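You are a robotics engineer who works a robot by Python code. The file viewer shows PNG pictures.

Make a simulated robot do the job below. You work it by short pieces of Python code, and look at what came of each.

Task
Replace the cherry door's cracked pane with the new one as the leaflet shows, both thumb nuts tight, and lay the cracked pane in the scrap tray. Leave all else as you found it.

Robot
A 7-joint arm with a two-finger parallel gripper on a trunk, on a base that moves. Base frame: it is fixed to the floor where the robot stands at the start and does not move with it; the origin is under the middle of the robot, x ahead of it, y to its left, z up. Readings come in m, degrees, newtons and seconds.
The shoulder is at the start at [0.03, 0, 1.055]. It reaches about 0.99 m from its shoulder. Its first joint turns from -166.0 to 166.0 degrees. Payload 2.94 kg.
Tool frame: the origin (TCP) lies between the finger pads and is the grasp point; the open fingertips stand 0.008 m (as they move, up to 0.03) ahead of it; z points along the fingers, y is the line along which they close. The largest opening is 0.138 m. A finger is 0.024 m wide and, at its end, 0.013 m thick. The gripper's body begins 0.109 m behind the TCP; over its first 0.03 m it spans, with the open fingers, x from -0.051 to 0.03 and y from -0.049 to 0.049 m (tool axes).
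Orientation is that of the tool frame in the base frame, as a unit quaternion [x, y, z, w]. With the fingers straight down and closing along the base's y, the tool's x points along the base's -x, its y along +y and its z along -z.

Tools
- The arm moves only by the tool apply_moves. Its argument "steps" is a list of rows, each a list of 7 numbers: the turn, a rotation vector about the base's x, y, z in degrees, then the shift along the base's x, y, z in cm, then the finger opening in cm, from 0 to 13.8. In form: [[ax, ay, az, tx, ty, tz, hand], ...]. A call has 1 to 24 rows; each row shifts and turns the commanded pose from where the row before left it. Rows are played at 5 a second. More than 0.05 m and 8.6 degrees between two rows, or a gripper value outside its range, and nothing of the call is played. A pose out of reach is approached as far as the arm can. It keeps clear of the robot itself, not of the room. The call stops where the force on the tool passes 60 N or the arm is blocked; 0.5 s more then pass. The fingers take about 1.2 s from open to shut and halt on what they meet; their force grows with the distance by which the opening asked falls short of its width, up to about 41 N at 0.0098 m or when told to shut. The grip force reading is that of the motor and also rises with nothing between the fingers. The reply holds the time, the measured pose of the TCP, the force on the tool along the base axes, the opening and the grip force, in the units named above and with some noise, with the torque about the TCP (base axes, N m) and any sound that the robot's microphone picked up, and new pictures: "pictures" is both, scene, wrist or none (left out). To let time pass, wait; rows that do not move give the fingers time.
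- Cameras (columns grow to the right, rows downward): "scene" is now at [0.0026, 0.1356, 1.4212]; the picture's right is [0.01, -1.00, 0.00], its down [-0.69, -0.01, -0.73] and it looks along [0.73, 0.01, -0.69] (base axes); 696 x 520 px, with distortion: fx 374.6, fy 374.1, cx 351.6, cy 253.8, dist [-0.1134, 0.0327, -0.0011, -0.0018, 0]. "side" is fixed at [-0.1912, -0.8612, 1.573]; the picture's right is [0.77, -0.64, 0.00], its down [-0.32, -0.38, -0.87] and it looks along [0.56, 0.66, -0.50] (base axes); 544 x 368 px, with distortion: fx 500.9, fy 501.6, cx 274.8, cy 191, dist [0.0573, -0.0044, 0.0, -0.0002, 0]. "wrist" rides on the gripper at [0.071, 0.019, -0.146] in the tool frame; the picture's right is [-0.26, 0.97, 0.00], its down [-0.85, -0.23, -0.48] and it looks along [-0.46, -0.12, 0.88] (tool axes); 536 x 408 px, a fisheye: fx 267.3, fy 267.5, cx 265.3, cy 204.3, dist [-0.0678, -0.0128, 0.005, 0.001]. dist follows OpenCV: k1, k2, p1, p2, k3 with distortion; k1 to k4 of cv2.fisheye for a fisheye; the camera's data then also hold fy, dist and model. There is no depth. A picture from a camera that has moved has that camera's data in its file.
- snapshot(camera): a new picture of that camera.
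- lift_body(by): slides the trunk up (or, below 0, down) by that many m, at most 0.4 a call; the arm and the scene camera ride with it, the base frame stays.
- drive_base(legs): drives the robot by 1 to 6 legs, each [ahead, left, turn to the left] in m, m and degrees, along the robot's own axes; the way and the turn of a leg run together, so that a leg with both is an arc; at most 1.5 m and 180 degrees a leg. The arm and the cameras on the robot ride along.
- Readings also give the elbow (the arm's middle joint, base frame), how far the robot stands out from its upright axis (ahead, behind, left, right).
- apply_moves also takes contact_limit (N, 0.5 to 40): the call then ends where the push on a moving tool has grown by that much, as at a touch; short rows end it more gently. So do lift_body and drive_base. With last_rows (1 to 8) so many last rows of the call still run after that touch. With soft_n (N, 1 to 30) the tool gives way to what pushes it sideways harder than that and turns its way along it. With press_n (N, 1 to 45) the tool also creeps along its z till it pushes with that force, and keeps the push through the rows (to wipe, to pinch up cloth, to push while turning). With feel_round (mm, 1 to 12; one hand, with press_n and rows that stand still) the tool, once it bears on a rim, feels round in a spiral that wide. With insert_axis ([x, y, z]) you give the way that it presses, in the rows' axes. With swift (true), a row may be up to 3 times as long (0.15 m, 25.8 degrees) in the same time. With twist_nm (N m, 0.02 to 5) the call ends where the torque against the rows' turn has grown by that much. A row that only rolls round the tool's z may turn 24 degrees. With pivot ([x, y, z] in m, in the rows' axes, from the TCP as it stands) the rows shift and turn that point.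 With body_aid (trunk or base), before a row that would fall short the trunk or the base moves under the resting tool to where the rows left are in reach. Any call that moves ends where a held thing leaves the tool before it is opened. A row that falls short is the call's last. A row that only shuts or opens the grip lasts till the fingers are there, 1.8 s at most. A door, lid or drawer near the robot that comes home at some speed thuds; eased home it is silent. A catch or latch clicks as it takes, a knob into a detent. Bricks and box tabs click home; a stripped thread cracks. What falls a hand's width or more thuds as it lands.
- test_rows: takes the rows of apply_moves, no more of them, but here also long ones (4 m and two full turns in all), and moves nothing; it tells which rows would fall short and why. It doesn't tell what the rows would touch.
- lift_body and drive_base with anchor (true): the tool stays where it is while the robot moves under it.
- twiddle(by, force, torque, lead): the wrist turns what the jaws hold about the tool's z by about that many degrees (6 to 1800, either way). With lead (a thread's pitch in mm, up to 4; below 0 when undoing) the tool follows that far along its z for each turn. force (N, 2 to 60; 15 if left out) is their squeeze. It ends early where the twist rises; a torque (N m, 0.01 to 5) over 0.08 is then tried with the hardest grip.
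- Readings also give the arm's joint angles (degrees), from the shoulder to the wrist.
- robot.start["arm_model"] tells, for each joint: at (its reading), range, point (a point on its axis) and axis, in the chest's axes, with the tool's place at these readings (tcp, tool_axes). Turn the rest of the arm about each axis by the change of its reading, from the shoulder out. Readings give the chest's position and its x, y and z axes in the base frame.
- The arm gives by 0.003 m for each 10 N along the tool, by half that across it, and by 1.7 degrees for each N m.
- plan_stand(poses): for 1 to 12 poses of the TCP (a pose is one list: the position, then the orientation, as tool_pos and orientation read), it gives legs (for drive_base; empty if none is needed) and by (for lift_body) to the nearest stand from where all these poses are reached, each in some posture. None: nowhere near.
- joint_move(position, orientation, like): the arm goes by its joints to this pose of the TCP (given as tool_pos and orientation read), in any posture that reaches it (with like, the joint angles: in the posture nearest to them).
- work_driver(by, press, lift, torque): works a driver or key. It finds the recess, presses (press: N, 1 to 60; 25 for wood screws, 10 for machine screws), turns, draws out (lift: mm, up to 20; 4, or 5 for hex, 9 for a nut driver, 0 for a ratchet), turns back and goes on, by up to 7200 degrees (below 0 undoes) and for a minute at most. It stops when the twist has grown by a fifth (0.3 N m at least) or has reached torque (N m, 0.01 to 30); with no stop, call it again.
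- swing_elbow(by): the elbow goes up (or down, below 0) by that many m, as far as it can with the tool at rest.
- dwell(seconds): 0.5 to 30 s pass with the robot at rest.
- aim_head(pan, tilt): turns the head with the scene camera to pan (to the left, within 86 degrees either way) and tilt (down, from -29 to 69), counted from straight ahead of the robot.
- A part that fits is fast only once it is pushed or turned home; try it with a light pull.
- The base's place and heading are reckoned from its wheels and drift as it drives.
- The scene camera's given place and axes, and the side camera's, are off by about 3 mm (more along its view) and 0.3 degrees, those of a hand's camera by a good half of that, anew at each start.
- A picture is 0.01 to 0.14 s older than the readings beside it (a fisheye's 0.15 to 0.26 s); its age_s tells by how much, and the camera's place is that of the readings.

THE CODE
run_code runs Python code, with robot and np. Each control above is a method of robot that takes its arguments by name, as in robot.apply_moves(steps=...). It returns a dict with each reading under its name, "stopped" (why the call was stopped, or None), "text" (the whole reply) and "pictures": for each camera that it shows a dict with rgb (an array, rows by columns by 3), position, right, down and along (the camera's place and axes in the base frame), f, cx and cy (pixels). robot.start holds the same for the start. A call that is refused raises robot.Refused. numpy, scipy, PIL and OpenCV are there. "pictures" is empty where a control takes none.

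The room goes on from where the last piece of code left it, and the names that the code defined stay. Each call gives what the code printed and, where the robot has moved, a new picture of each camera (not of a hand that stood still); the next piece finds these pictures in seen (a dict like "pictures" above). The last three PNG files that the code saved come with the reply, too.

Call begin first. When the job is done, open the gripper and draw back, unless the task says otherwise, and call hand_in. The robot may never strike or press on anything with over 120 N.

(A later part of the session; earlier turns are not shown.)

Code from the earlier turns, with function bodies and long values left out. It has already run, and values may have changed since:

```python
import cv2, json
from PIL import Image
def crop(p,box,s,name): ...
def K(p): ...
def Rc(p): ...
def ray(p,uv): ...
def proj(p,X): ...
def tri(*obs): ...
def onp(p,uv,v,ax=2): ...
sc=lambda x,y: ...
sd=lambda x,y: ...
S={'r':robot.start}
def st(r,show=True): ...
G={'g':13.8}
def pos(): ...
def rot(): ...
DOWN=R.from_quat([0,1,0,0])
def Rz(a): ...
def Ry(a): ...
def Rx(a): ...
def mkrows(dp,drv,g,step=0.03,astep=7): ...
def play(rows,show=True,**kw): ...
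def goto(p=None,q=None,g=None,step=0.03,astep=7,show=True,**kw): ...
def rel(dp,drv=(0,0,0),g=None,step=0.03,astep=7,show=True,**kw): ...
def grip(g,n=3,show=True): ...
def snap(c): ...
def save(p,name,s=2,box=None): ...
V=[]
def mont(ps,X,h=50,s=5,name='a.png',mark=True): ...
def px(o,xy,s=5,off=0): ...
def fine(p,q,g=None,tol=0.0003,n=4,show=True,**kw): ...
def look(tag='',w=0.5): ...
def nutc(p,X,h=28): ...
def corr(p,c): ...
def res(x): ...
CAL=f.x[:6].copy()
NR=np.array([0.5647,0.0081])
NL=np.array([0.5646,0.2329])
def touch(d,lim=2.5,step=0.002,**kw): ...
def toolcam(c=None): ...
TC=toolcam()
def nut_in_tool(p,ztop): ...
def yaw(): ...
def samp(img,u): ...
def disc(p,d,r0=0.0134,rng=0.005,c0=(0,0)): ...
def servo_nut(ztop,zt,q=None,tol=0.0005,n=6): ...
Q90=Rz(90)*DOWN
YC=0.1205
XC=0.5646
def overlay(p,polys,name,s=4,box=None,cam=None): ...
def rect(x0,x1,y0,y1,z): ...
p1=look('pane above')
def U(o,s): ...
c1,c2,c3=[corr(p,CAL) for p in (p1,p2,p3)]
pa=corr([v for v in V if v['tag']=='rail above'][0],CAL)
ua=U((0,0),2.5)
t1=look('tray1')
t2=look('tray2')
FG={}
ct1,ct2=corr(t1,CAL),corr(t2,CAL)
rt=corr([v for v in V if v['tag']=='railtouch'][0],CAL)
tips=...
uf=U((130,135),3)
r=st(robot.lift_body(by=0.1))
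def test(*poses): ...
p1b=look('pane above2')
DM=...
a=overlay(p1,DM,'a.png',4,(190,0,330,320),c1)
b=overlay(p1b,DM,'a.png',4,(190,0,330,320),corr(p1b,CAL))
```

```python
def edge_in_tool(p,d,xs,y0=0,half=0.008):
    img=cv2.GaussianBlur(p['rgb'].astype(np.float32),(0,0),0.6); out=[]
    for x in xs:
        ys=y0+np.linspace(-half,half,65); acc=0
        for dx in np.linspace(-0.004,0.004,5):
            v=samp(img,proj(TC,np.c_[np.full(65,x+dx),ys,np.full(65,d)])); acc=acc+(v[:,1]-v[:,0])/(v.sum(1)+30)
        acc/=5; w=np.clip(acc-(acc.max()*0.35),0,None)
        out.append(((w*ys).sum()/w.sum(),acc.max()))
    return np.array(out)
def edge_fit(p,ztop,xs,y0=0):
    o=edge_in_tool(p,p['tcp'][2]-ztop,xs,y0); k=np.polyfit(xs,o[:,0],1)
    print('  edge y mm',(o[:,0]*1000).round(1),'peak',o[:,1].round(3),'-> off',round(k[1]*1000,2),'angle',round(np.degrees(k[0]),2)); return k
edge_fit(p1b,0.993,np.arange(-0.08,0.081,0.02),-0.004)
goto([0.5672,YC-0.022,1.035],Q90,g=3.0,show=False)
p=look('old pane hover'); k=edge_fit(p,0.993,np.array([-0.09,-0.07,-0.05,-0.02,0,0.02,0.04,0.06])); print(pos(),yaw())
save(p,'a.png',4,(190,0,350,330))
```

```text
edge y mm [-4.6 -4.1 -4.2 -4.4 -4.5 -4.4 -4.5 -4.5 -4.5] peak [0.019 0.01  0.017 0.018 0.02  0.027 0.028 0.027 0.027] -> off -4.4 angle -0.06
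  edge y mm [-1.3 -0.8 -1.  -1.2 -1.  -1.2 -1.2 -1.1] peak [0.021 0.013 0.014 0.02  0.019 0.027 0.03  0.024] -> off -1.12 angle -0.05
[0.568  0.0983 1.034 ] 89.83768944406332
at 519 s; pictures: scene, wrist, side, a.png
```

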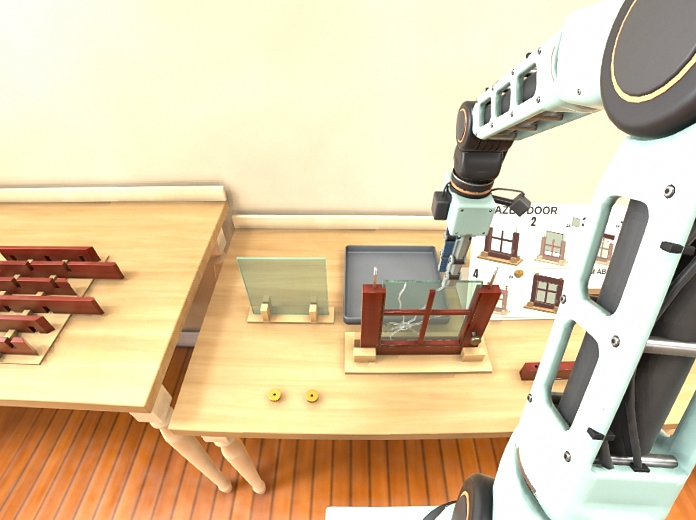

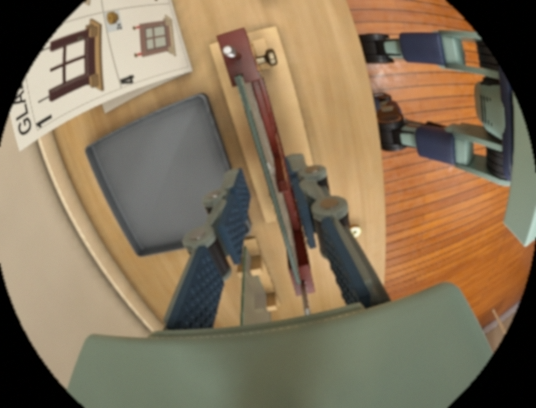

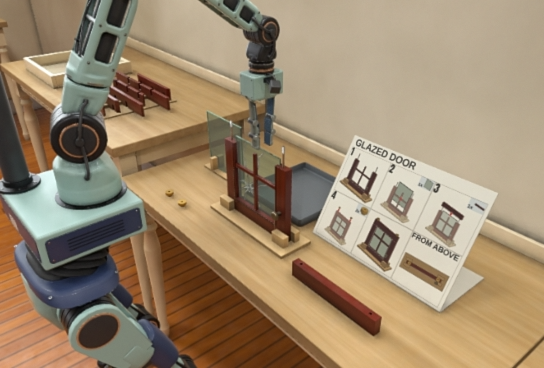

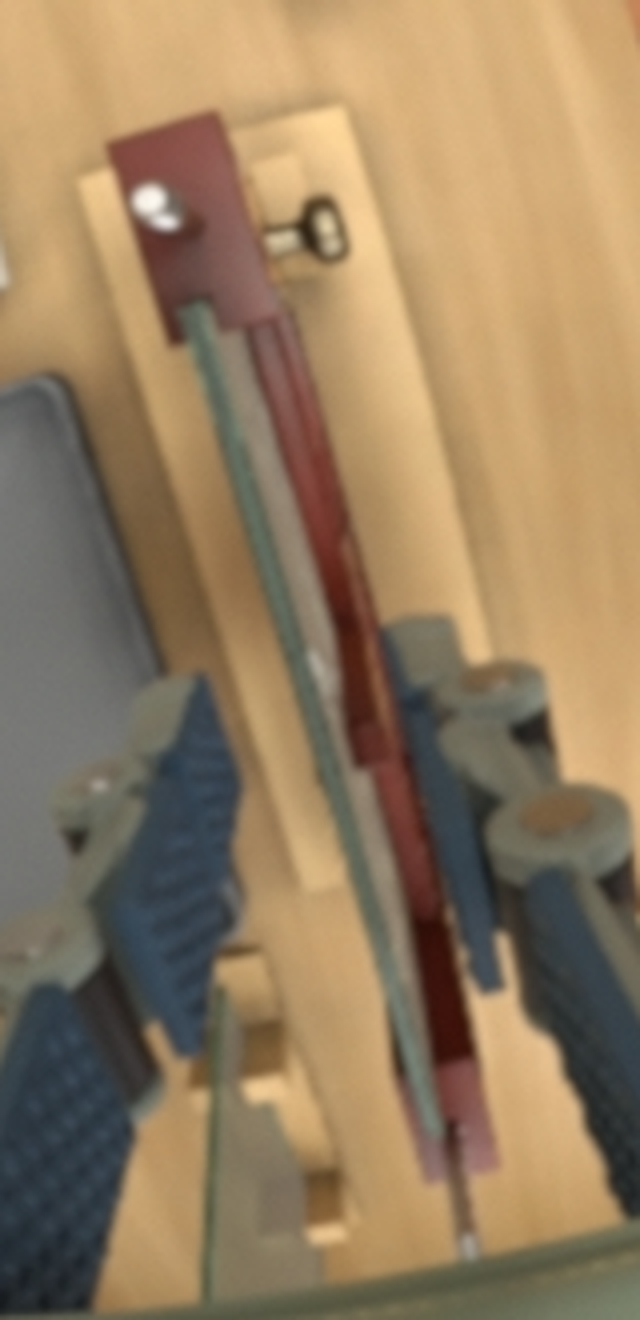

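```python
rel([0.0008,0,-0.015],show=False)
touch([0,0,0.994-pos()[2]],lim=3,step=0.003)
p=look('old pane around'); XS=np.array([-0.08,-0.06,-0.04,0.03,0.045,0.06]); k=edge_fit(p,0.993,XS); print(pos(),yaw())
save(p,'a.png',4,(190,0,350,330)); save(snap('scene'),'b.png',6,(370,220,510,350))
```

```text
t 522.3 pos [0.5671, 0.0978, 0.9952] q [-0.706, 0.708, 0.002, 0.0] F [-0.6, -0.2, -0.1] T [0.0, -0.03, -0.01] open 0.0302 ff 0.0 stop None
   > joints allow a turn about the tool's z of: [320.0, -130.0]
  edge y mm [-0.2 -0.  -0.1 -0.4 -0.3 -0.3] peak [0.036 0.033 0.038 0.056 0.051 0.048] -> off -0.22 angle -0.12
[0.5671 0.0978 0.9954] 89.83768944406332
at 523 s; pictures: scene, wrist, side, a.png, b.png
```

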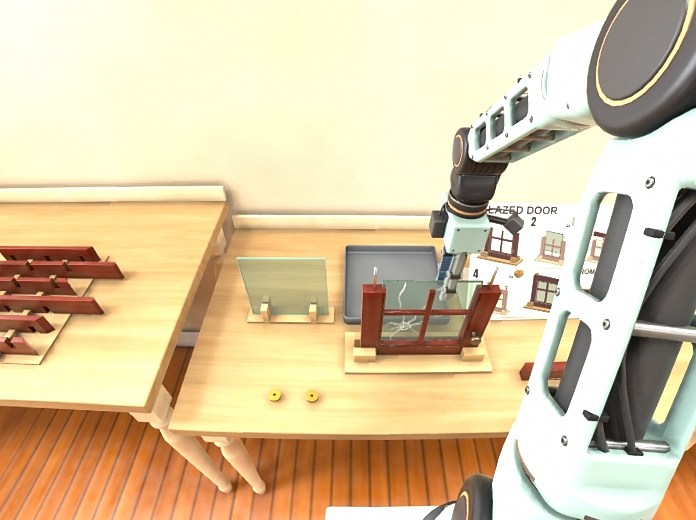

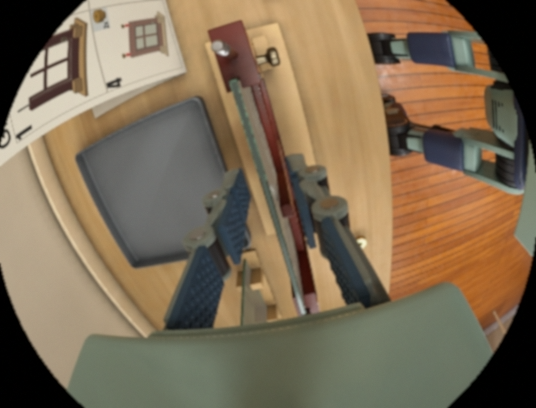

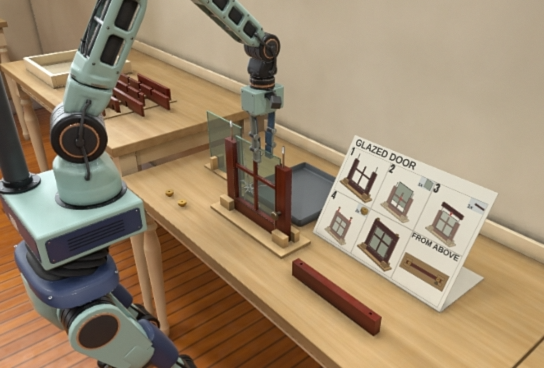

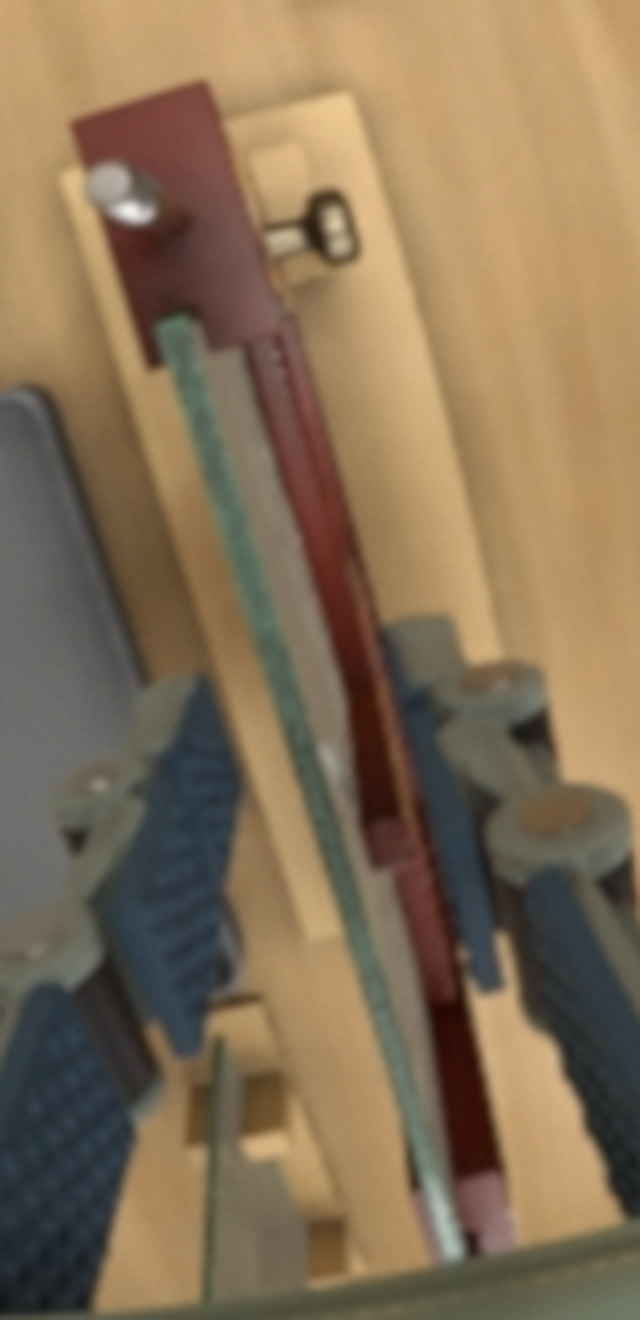

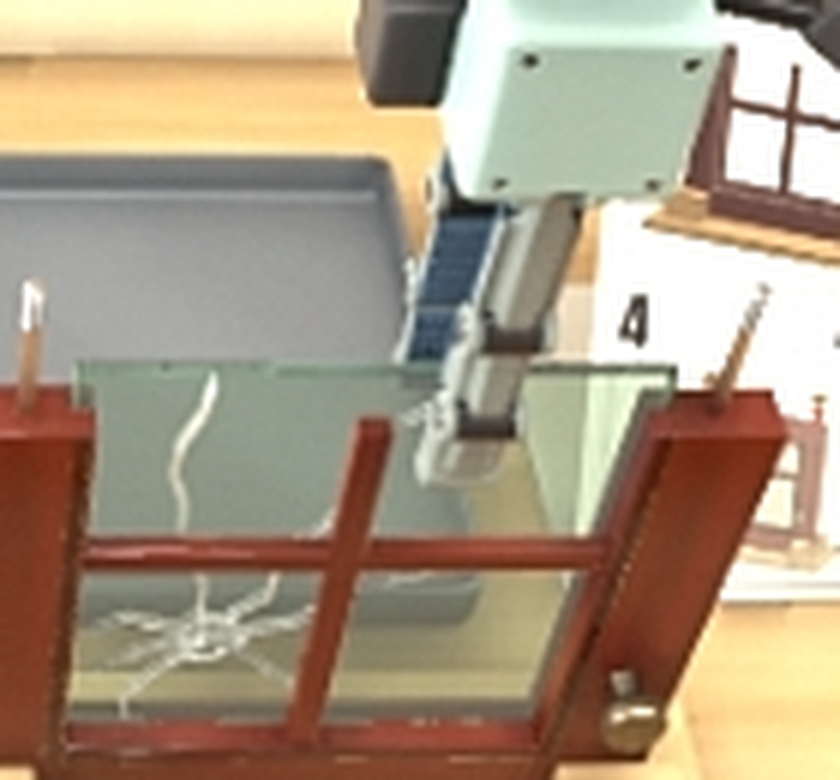

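```python
grip(1.0,2,show=False); grip(0,4)
OG=pos().copy(); OQ=rot()
OLD0=look('old gripped'); edge_fit(OLD0,0.993,XS)
r=touch([0,0,0.03],lim=10,step=0.003); st(robot.dwell(seconds=0.5))
p=look('old up30'); edge_fit(p,0.993+0.03,XS)
save(snap('scene'),'b.png',5,(350,200,520,370))
```

```text
t 525.7 pos [0.5678, 0.0962, 0.9946] q [-0.707, 0.707, 0.002, 0.0] F [-0.4, -0.5, 0.1] T [-0.05, 0.06, 0.02] open 0.004 ff 38.9 stop None
   > mean force: [-0.21, -0.28, -0.05]
   > joints allow a turn about the tool's z of: [320.0, -130.0]
  edge y mm [-0.1 -0.   0.  -0.1  0.1  0. ] peak [0.02  0.016 0.041 0.024 0.032 0.025] -> off -0.01 angle 0.05
t 529.1 pos [0.5685, 0.0965, 1.0251] q [-0.706, 0.708, 0.002, -0.001] F [0.1, -0.2, -3.5] T [-0.11, 0.02, 0.0] open 0.004 ff 39.5 stop None
   > joints allow a turn about the tool's z of: [320.0, -130.0]
t 529.6 pos [0.5687, 0.0965, 1.0249] q [-0.706, 0.708, 0.002, -0.002] F [-0.1, -0.7, -3.2] T [-0.1, -0.02, 0.03] open 0.004 ff 38.7 stop None
   > mean force: [0.04, 0.25, -3.91]
  edge y mm [-0.1 -0.2  0.4 -0.4 -0.3 -0.3] peak [0.061 0.066 0.043 0.097 0.091 0.088] -> off -0.19 angle -0.16
at 531 s; pictures: scene, wrist, side, b.png
```

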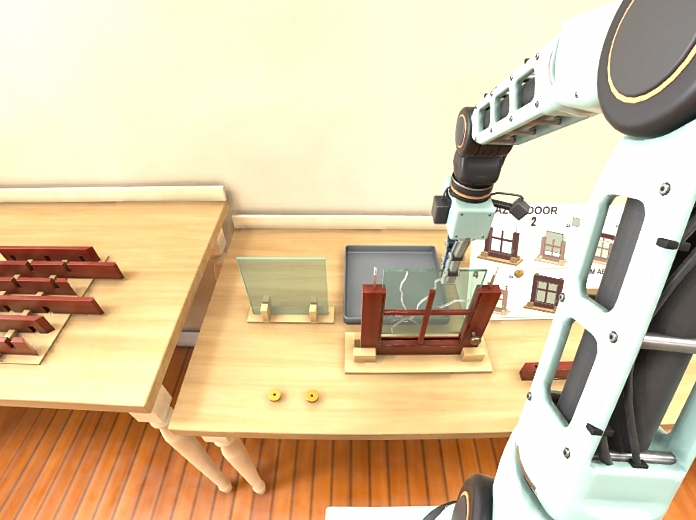

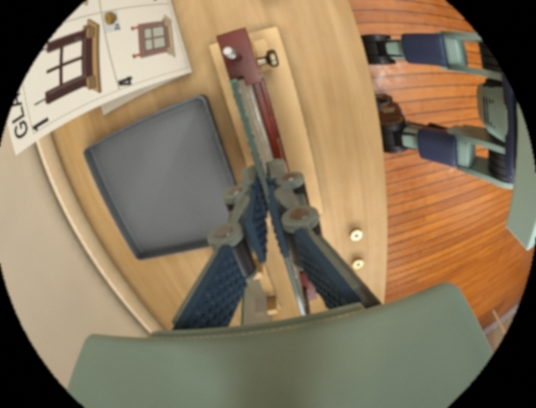

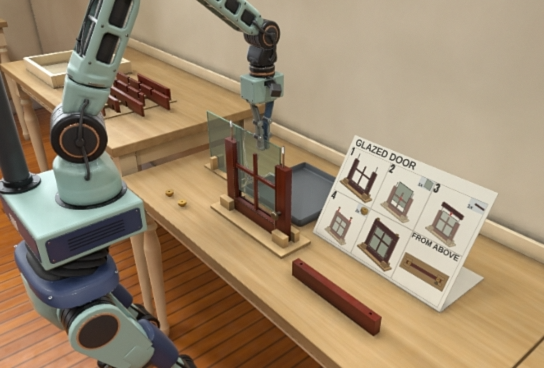

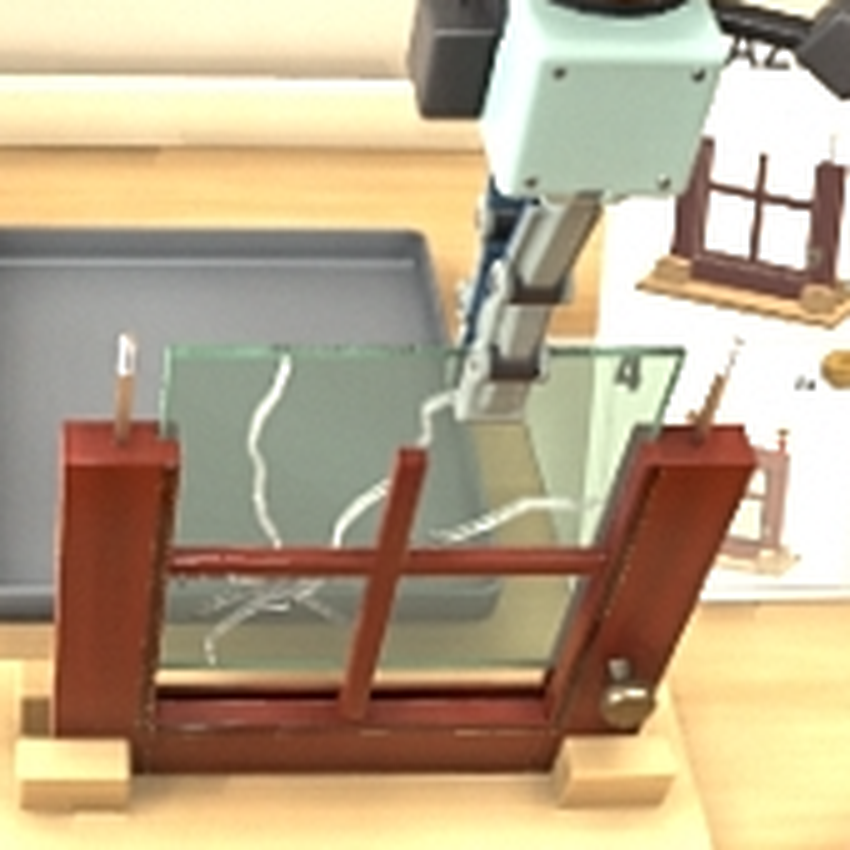

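```python
REF=[]
for dz in (0.07,0.07,0.03):
    r=touch([0,0,dz],lim=6,step=0.005,show=False); assert not r['stopped']
    p=look('old up'); print(pos(),S['r']['orientation'],S['r']['force'],S['r']['torque']); p['scene']=snap('scene'); p['side']=snap('side'); REF.append(p)
ims=[np.array(Image.fromarray(p['rgb']).crop((205,30,325,260)).resize((600,1150),Image.BICUBIC)) for p in REF[1:]]
Image.fromarray(np.hstack(ims)).save('a.png')
save(REF[2]['scene'],'b.png',4,(340,130,570,370)); save(REF[2]['side'],'c.png',6,(200,60,330,190))
```

```text
[0.5689 0.0978 1.096 ] [-0.706, 0.708, 0.002, -0.002] [0.5, 0.0, -3.2] [-0.11, 0.03, 0.01]
[0.5681 0.0969 1.1662] [-0.706, 0.708, 0.002, -0.002] [0.3, -0.1, -4.4] [-0.1, 0.0, 0.02]
[0.5701 0.0973 1.195 ] [-0.706, 0.708, 0.002, -0.002] [0.5, -0.5, -3.9] [-0.11, 0.03, 0.02]
at 542 s; pictures: scene, wrist, side, a.png, b.png, c.png
```

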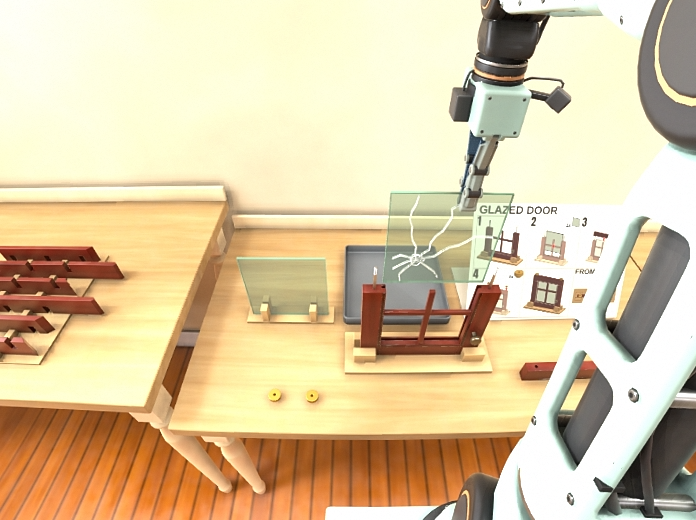

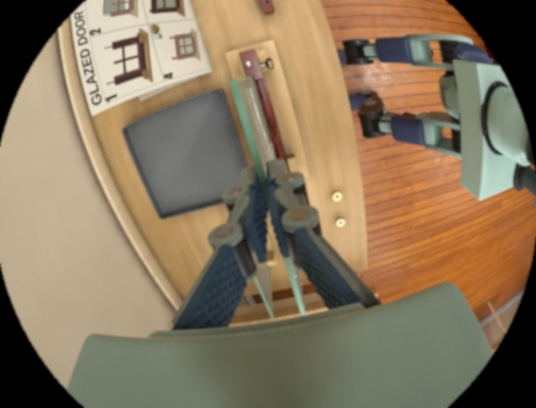

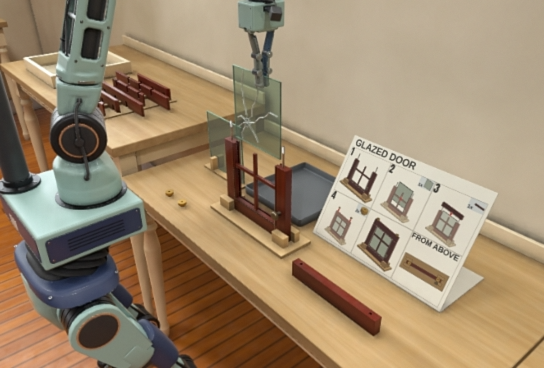

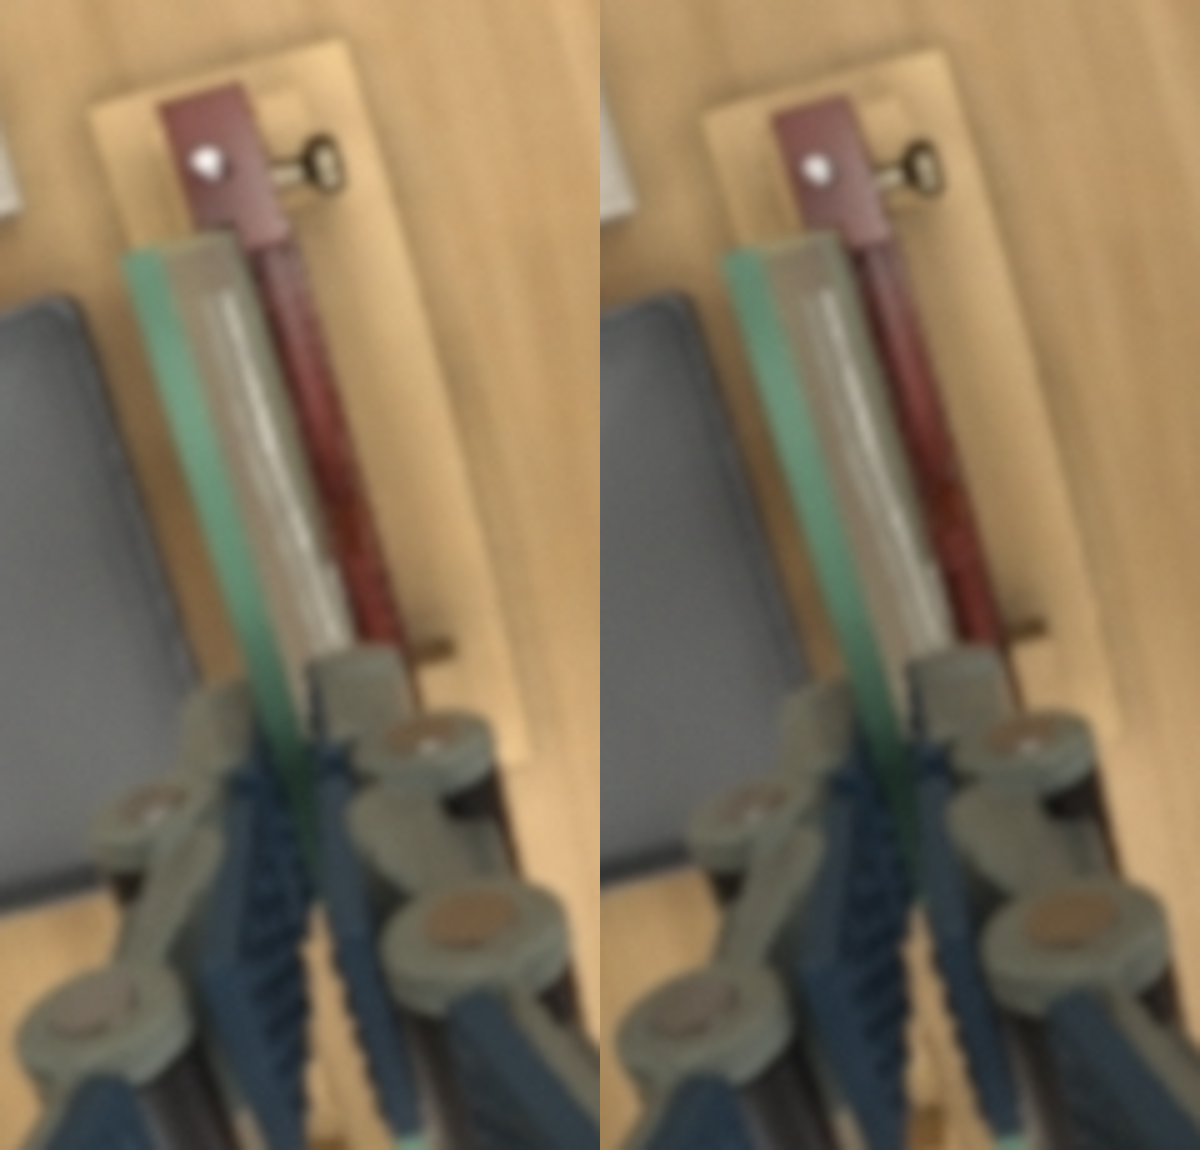

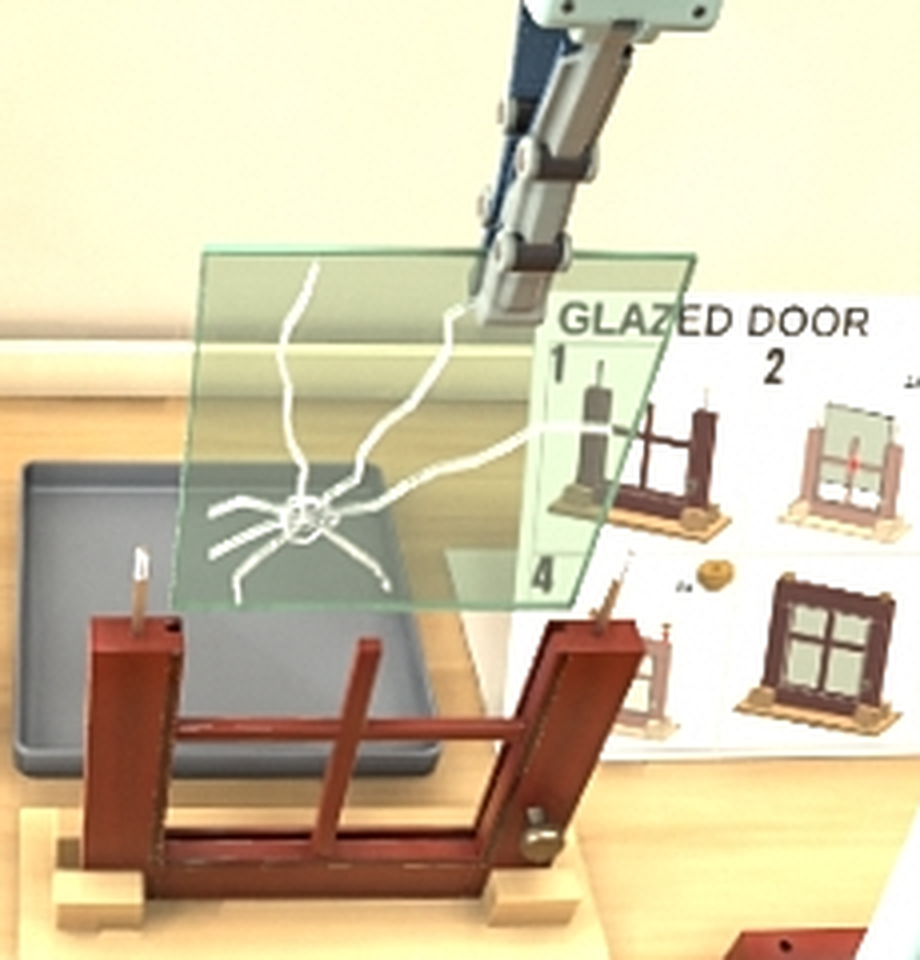

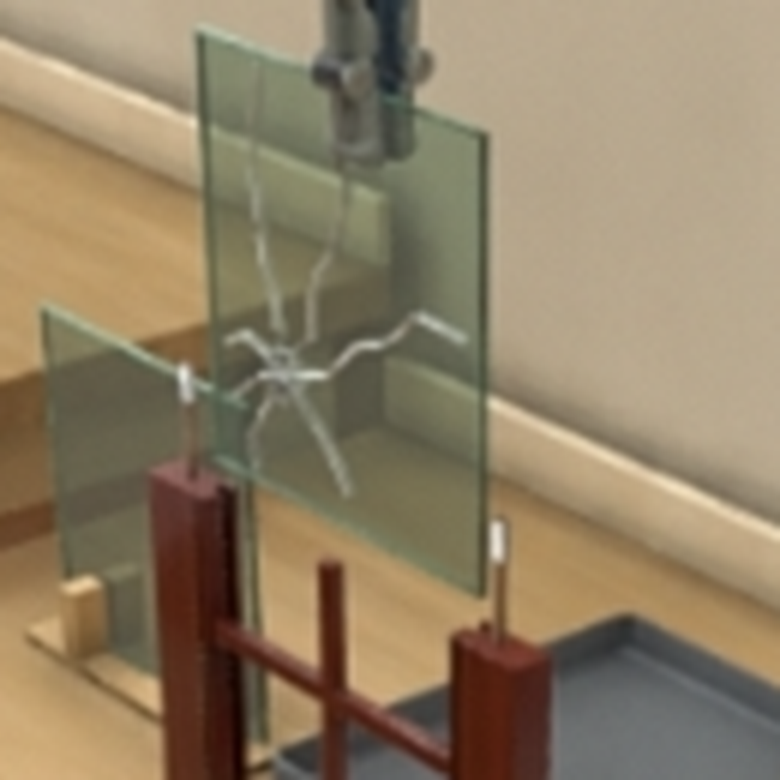

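```python
ub=U((340,130),4); sp=REF[2]['scene']
for n,uv,x in [('TL',(204,248),.569),('BL',(171,606),.569),('TR',(695,255),.569),('BR',(570,606),.569),('studL',(141,552),XC),('stileLback',(92,620),XC+.011),('stileLfront',(89,652),XC-.011),('stileRback',(634,621),XC+.011),('stileRfront',(646,653),XC-.011)]: print(n,onp(sp,ub(*uv),x,0))
uc=U((200,60),6); sp=REF[2]['side']
for n,uv,x in [('TL',(199,30),.569),('BL',(214,458),.569),('TR',(486,133),.569),('BR',(482,596),.569),('studL',(184,366),XC),('studR',(500,524),XC)]: print(n,onp(sp,uc(*uv),x,0))
rel([0,0,0.07],step=0.015)
```

```text
TL [0.569  0.2209 1.2023]
BL [0.569  0.2223 1.0016]
TR [0.569  0.0299 1.2022]
BR [0.569  0.0315 1.0019]
studL [0.5646 0.2383 1.0423]
stileLback [0.5756 0.259  0.9842]
stileLfront [0.5536 0.2607 0.9862]
stileRback [ 0.5756 -0.0069  0.9837]
stileRfront [ 0.5536 -0.0064  0.9853]
TL [0.569  0.2222 1.1973]
BL [0.569  0.2252 0.9922]
TR [0.569  0.0272 1.1991]
BR [0.569 0.028 0.994]
studL [0.5646 0.2402 1.0354]
studR [0.5646 0.0114 1.0355]
t 543.5 pos [0.5683, 0.0976, 1.2665] q [-0.706, 0.708, 0.002, -0.002] F [0.8, 1.3, -4.3] T [-0.09, -0.02, 0.01] open 0.004 ff 39.3 stop None
   > joints allow a turn about the tool's z of: [270.0, -80.0]
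at 544 s; pictures: scene, wrist, side
```

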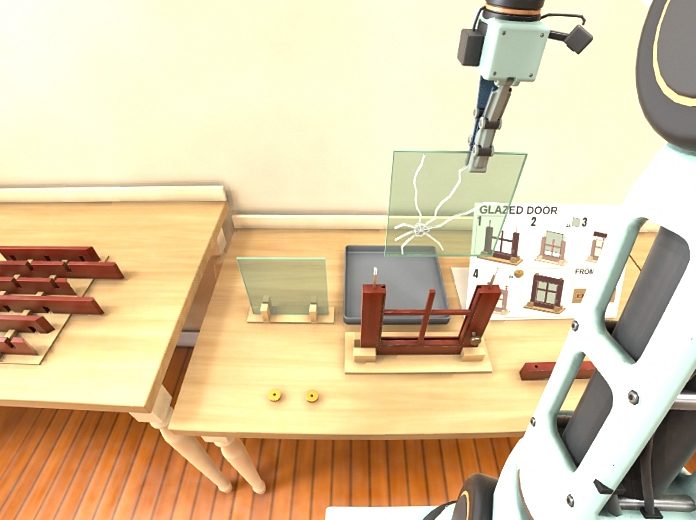

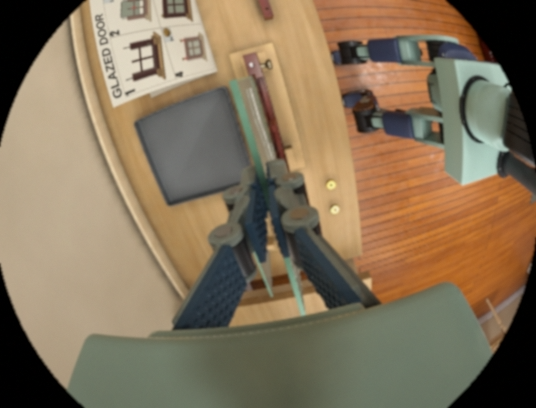

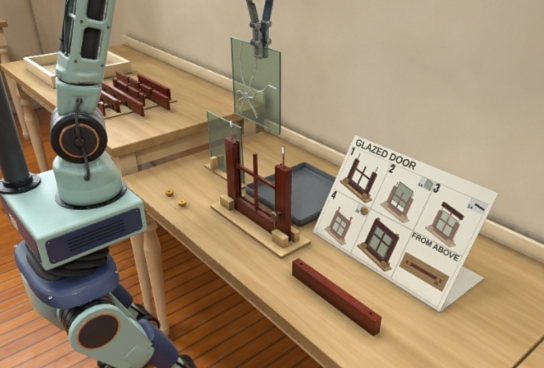

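```python
def QT(t): return Ry(-t)*Q90
YT=0.1415
test(([0.70,YT,1.20],QT(20)),([0.765,YT,1.05],QT(30)),([0.79,YT,0.945],QT(30)))
goto([0.70,YT,1.20],QT(20),step=0.015,astep=2.5,show=False)
goto([0.765,YT,1.05],QT(30),step=0.015,astep=2.5,show=False)
goto([0.79,YT,0.945],QT(30),step=0.012); print(S['r']['joint angles'],S['r']['elbow'])
p=look('over tray'); save(p,'a.png',2.5)
save(snap('side'),'b.png',5,(200,60,380,250))
```

```text
every row is in reach
t 551.6 pos [0.7907, 0.1408, 0.944] q [-0.682, 0.684, -0.186, 0.183] F [0.0, 0.0, -3.9] T [-0.11, 0.18, 0.02] open 0.004 ff 39.1 stop None
   > joints allow a turn about the tool's z of: [310.0, -130.0]
[5.7, 41.6, 8.0, 94.0, -19.4, 15.1, -73.6] [0.3837, 0.1179, 1.4025]
at 553 s; pictures: scene, wrist, side, a.png, b.png
```

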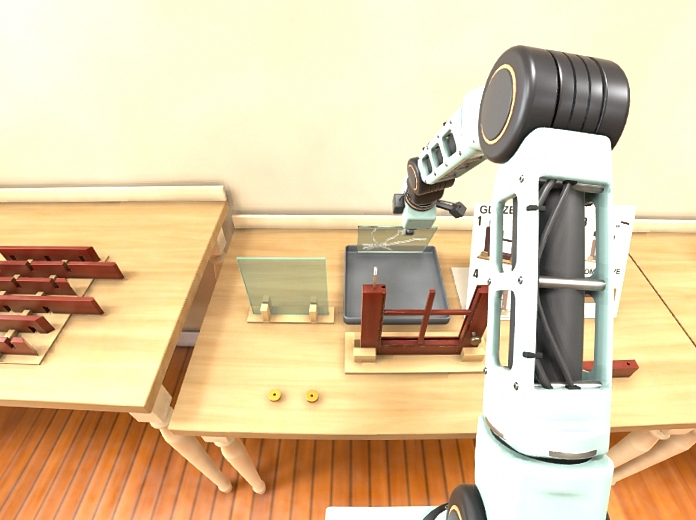

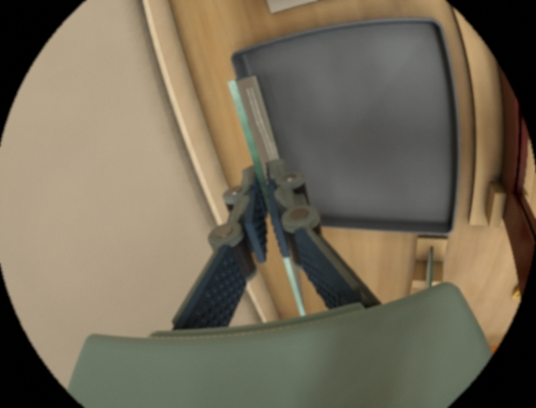

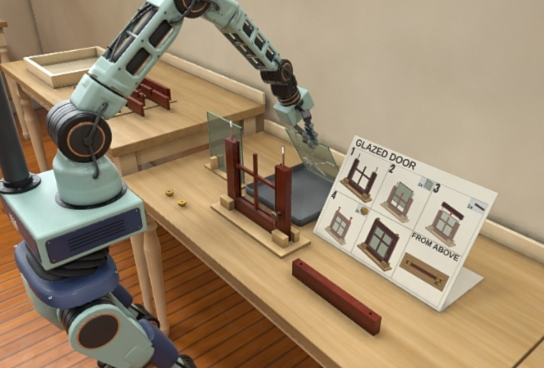

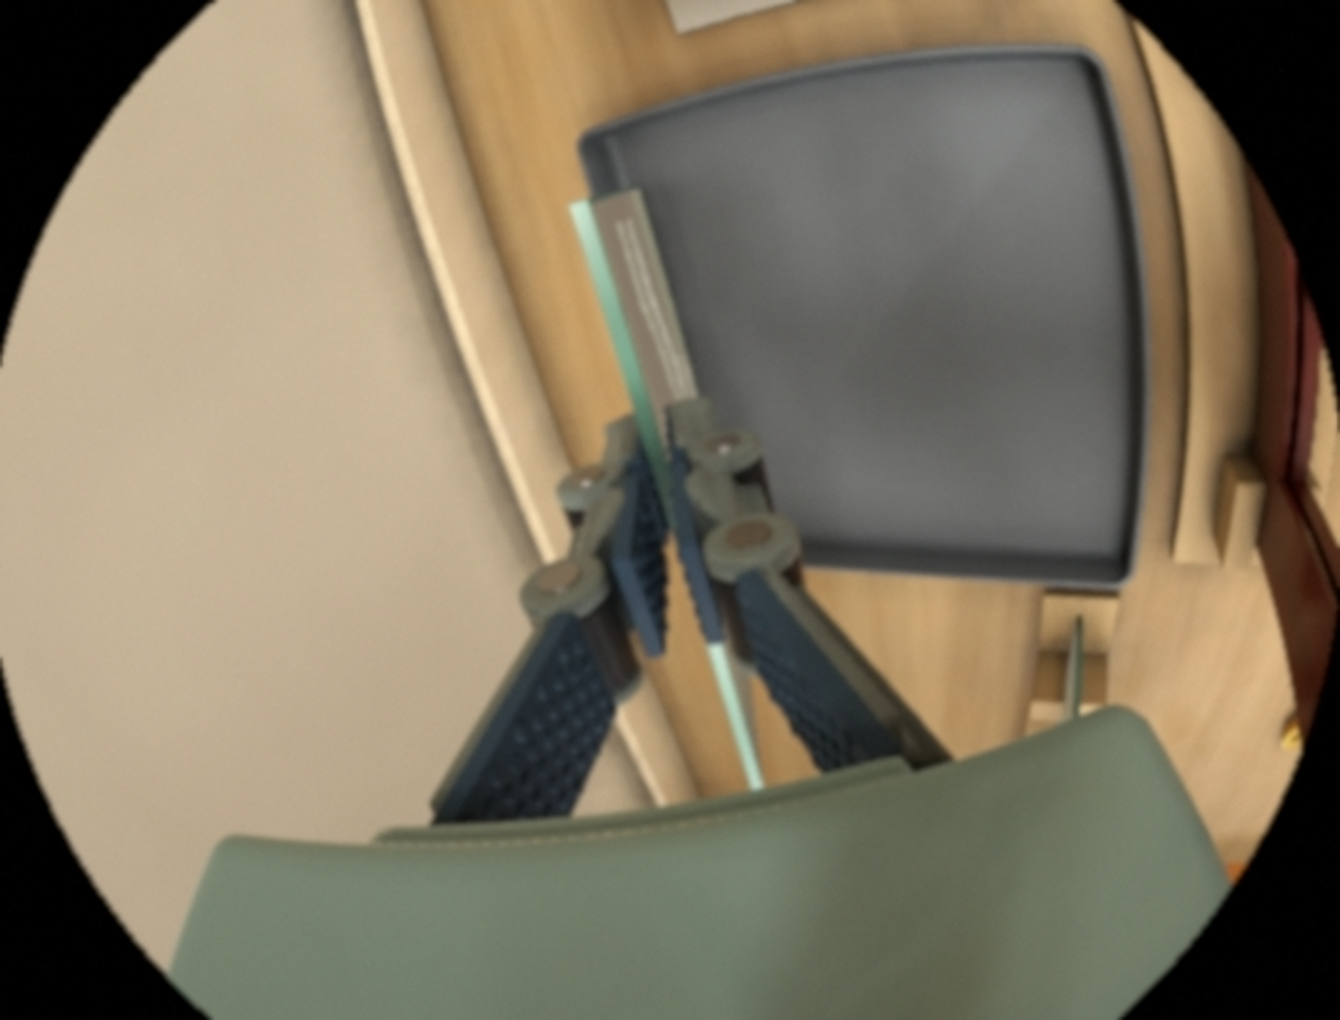

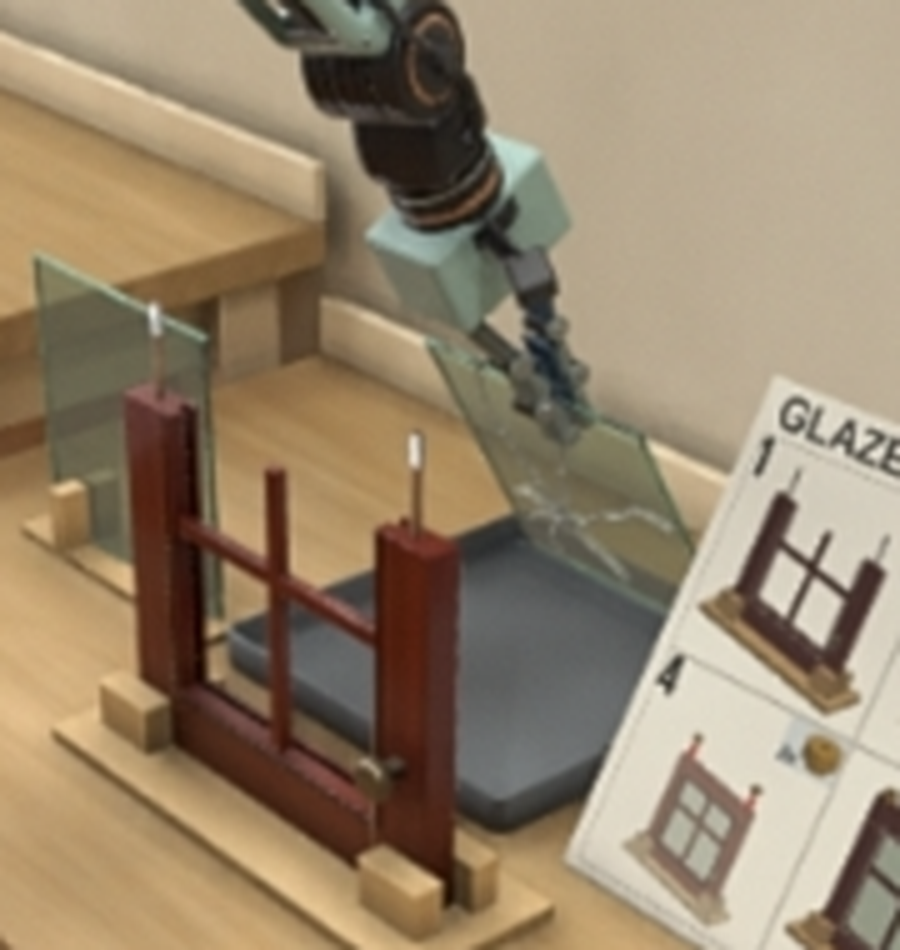

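```python
def tool(pt): return pos()+rot().apply(pt)
r=touch([0,0,-0.03],lim=2,step=0.0015); print('bottom edge',tool([-0.0235,0,0.2055]).round(4)); st(robot.dwell(seconds=0.5))
if r['stopped']:
    rel([0,0,0.003],show=False)
    r=touch([0.024,0,0],lim=1.8,step=0.001); print('bottom edge',tool([-0.0235,0,0.2055]).round(4)); st(robot.dwell(seconds=0.5))
p=look('at wall'); save(p,'a.png',5,(190,20,370,240))
save(snap('scene'),'b.png',7,(330,200,470,330))
```

```text
t 556.3 pos [0.7895, 0.1396, 0.9236] q [-0.681, 0.684, -0.185, 0.185] F [0.2, 0.1, -3.8] T [0.04, 0.08, 0.0] open 0.004 ff 39.0 stop stopped in row 16: the force on the tool changed by as much as was asked; the commanded pose now lies on the row's line, as far along as the tool got
   > joints allow a turn about the tool's z of: [320.0, -140.0]
   > stopped in row 16: the force on the tool changed by as much as was asked; the commanded pose now lies on the row's line, as far along as the tool got
bottom edge [0.8934 0.1629 0.7463]
t 556.8 pos [0.7895, 0.1394, 0.9236] q [-0.682, 0.682, -0.187, 0.186] F [0.4, 0.7, -2.6] T [0.01, 0.09, 0.03] open 0.004 ff 39.2 stop None
   > mean force: [0.59, 0.1, -3.15]
t 562.4 pos [0.8136, 0.1401, 0.9258] q [-0.682, 0.683, -0.184, 0.185] F [-0.2, -0.2, -4.1] T [-0.08, 0.34, 0.06] open 0.004 ff 38.5 stop None
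   > joints allow a turn about the tool's z of: [310.0, -130.0]
bottom edge [0.9172 0.1638 0.7483]
t 562.9 pos [0.8136, 0.1403, 0.926] q [-0.682, 0.683, -0.184, 0.185] F [-1.9, 0.0, -4.2] T [-0.12, 0.31, 0.05] open 0.004 ff 38.9 stop None
   > mean force: [-0.87, -0.16, -4.22]
at 564 s; pictures: scene, wrist, side, a.png, b.png
```

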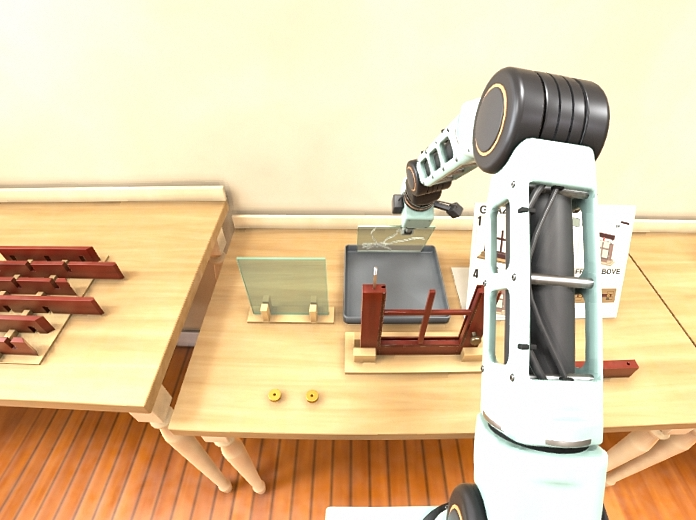

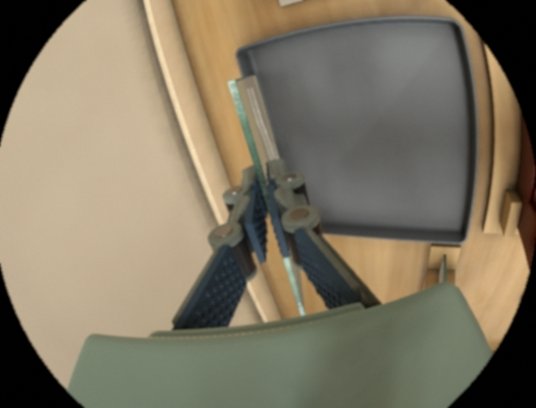

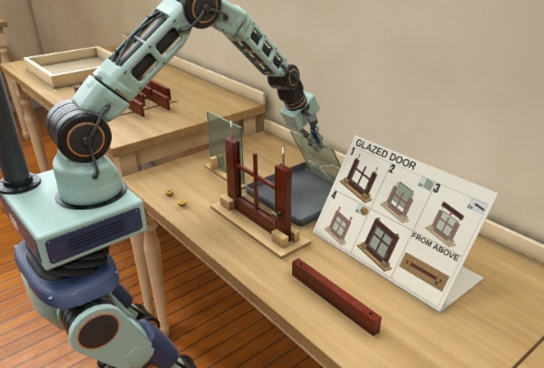

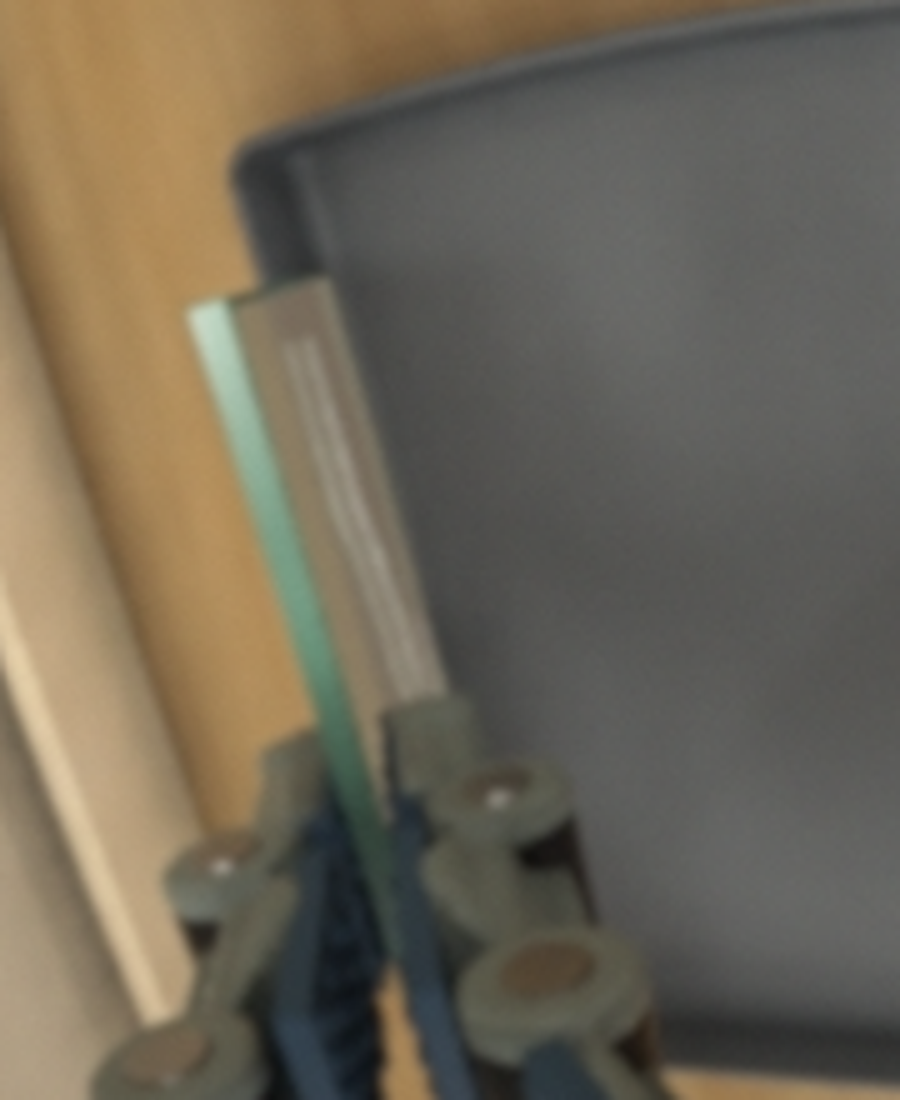

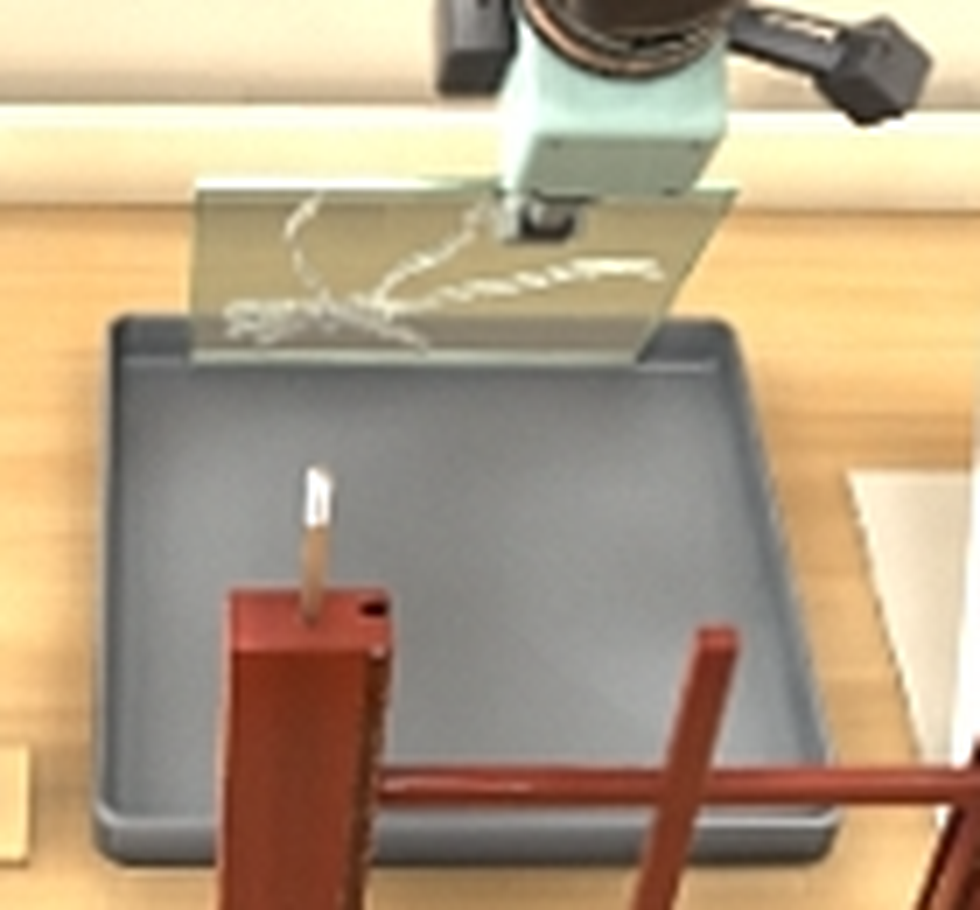

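```python
r=touch([0,0,-0.006],lim=2,step=0.001); st(robot.dwell(seconds=0.5))
B=tool([0,0.002,0.2045]); print('B',B)
for g in (0.8,1.3,1.9,2.6,3.3,4.0):
    G['g']=g; play([[0,0,0,0,0,0,g]],show=False)
st(robot.dwell(seconds=0.8))
p=look('lean1'); save(p,'a.png',4,(170,20,390,330))
save(snap('side'),'b.png',7,(250,80,370,220))
```

```text
t 565.6 pos [0.8137, 0.1391, 0.923] q [0.682, -0.682, 0.184, -0.188] F [-0.4, 0.0, -2.7] T [-0.04, 0.26, 0.02] open 0.004 ff 39.1 stop stopped in row 6: the force on the tool changed by as much as was asked; the commanded pose now lies on the row's line, as far along as the tool got
   > joints allow a turn about the tool's z of: [310.0, -130.0]
   > stopped in row 6: the force on the tool changed by as much as was asked; the commanded pose now lies on the row's line, as far along as the tool got
t 566.1 pos [0.8137, 0.1391, 0.923] q [0.682, -0.682, 0.184, -0.188] F [-0.4, 0.1, -2.9] T [-0.03, 0.22, 0.03] open 0.004 ff 38.4 stop None
   > mean force: [-0.87, -0.18, -2.74]
B [0.91579917 0.14021935 0.74580306]
t 570.6 pos [0.8141, 0.1389, 0.9243] q [0.683, -0.681, 0.184, -0.187] F [-0.8, 1.2, -0.5] T [-0.02, -0.03, -0.01] open 0.0399 ff 0.7 stop None
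   > mean force: [-0.97, -0.17, -1.04]
at 572 s; pictures: scene, wrist, side, a.png, b.png
```

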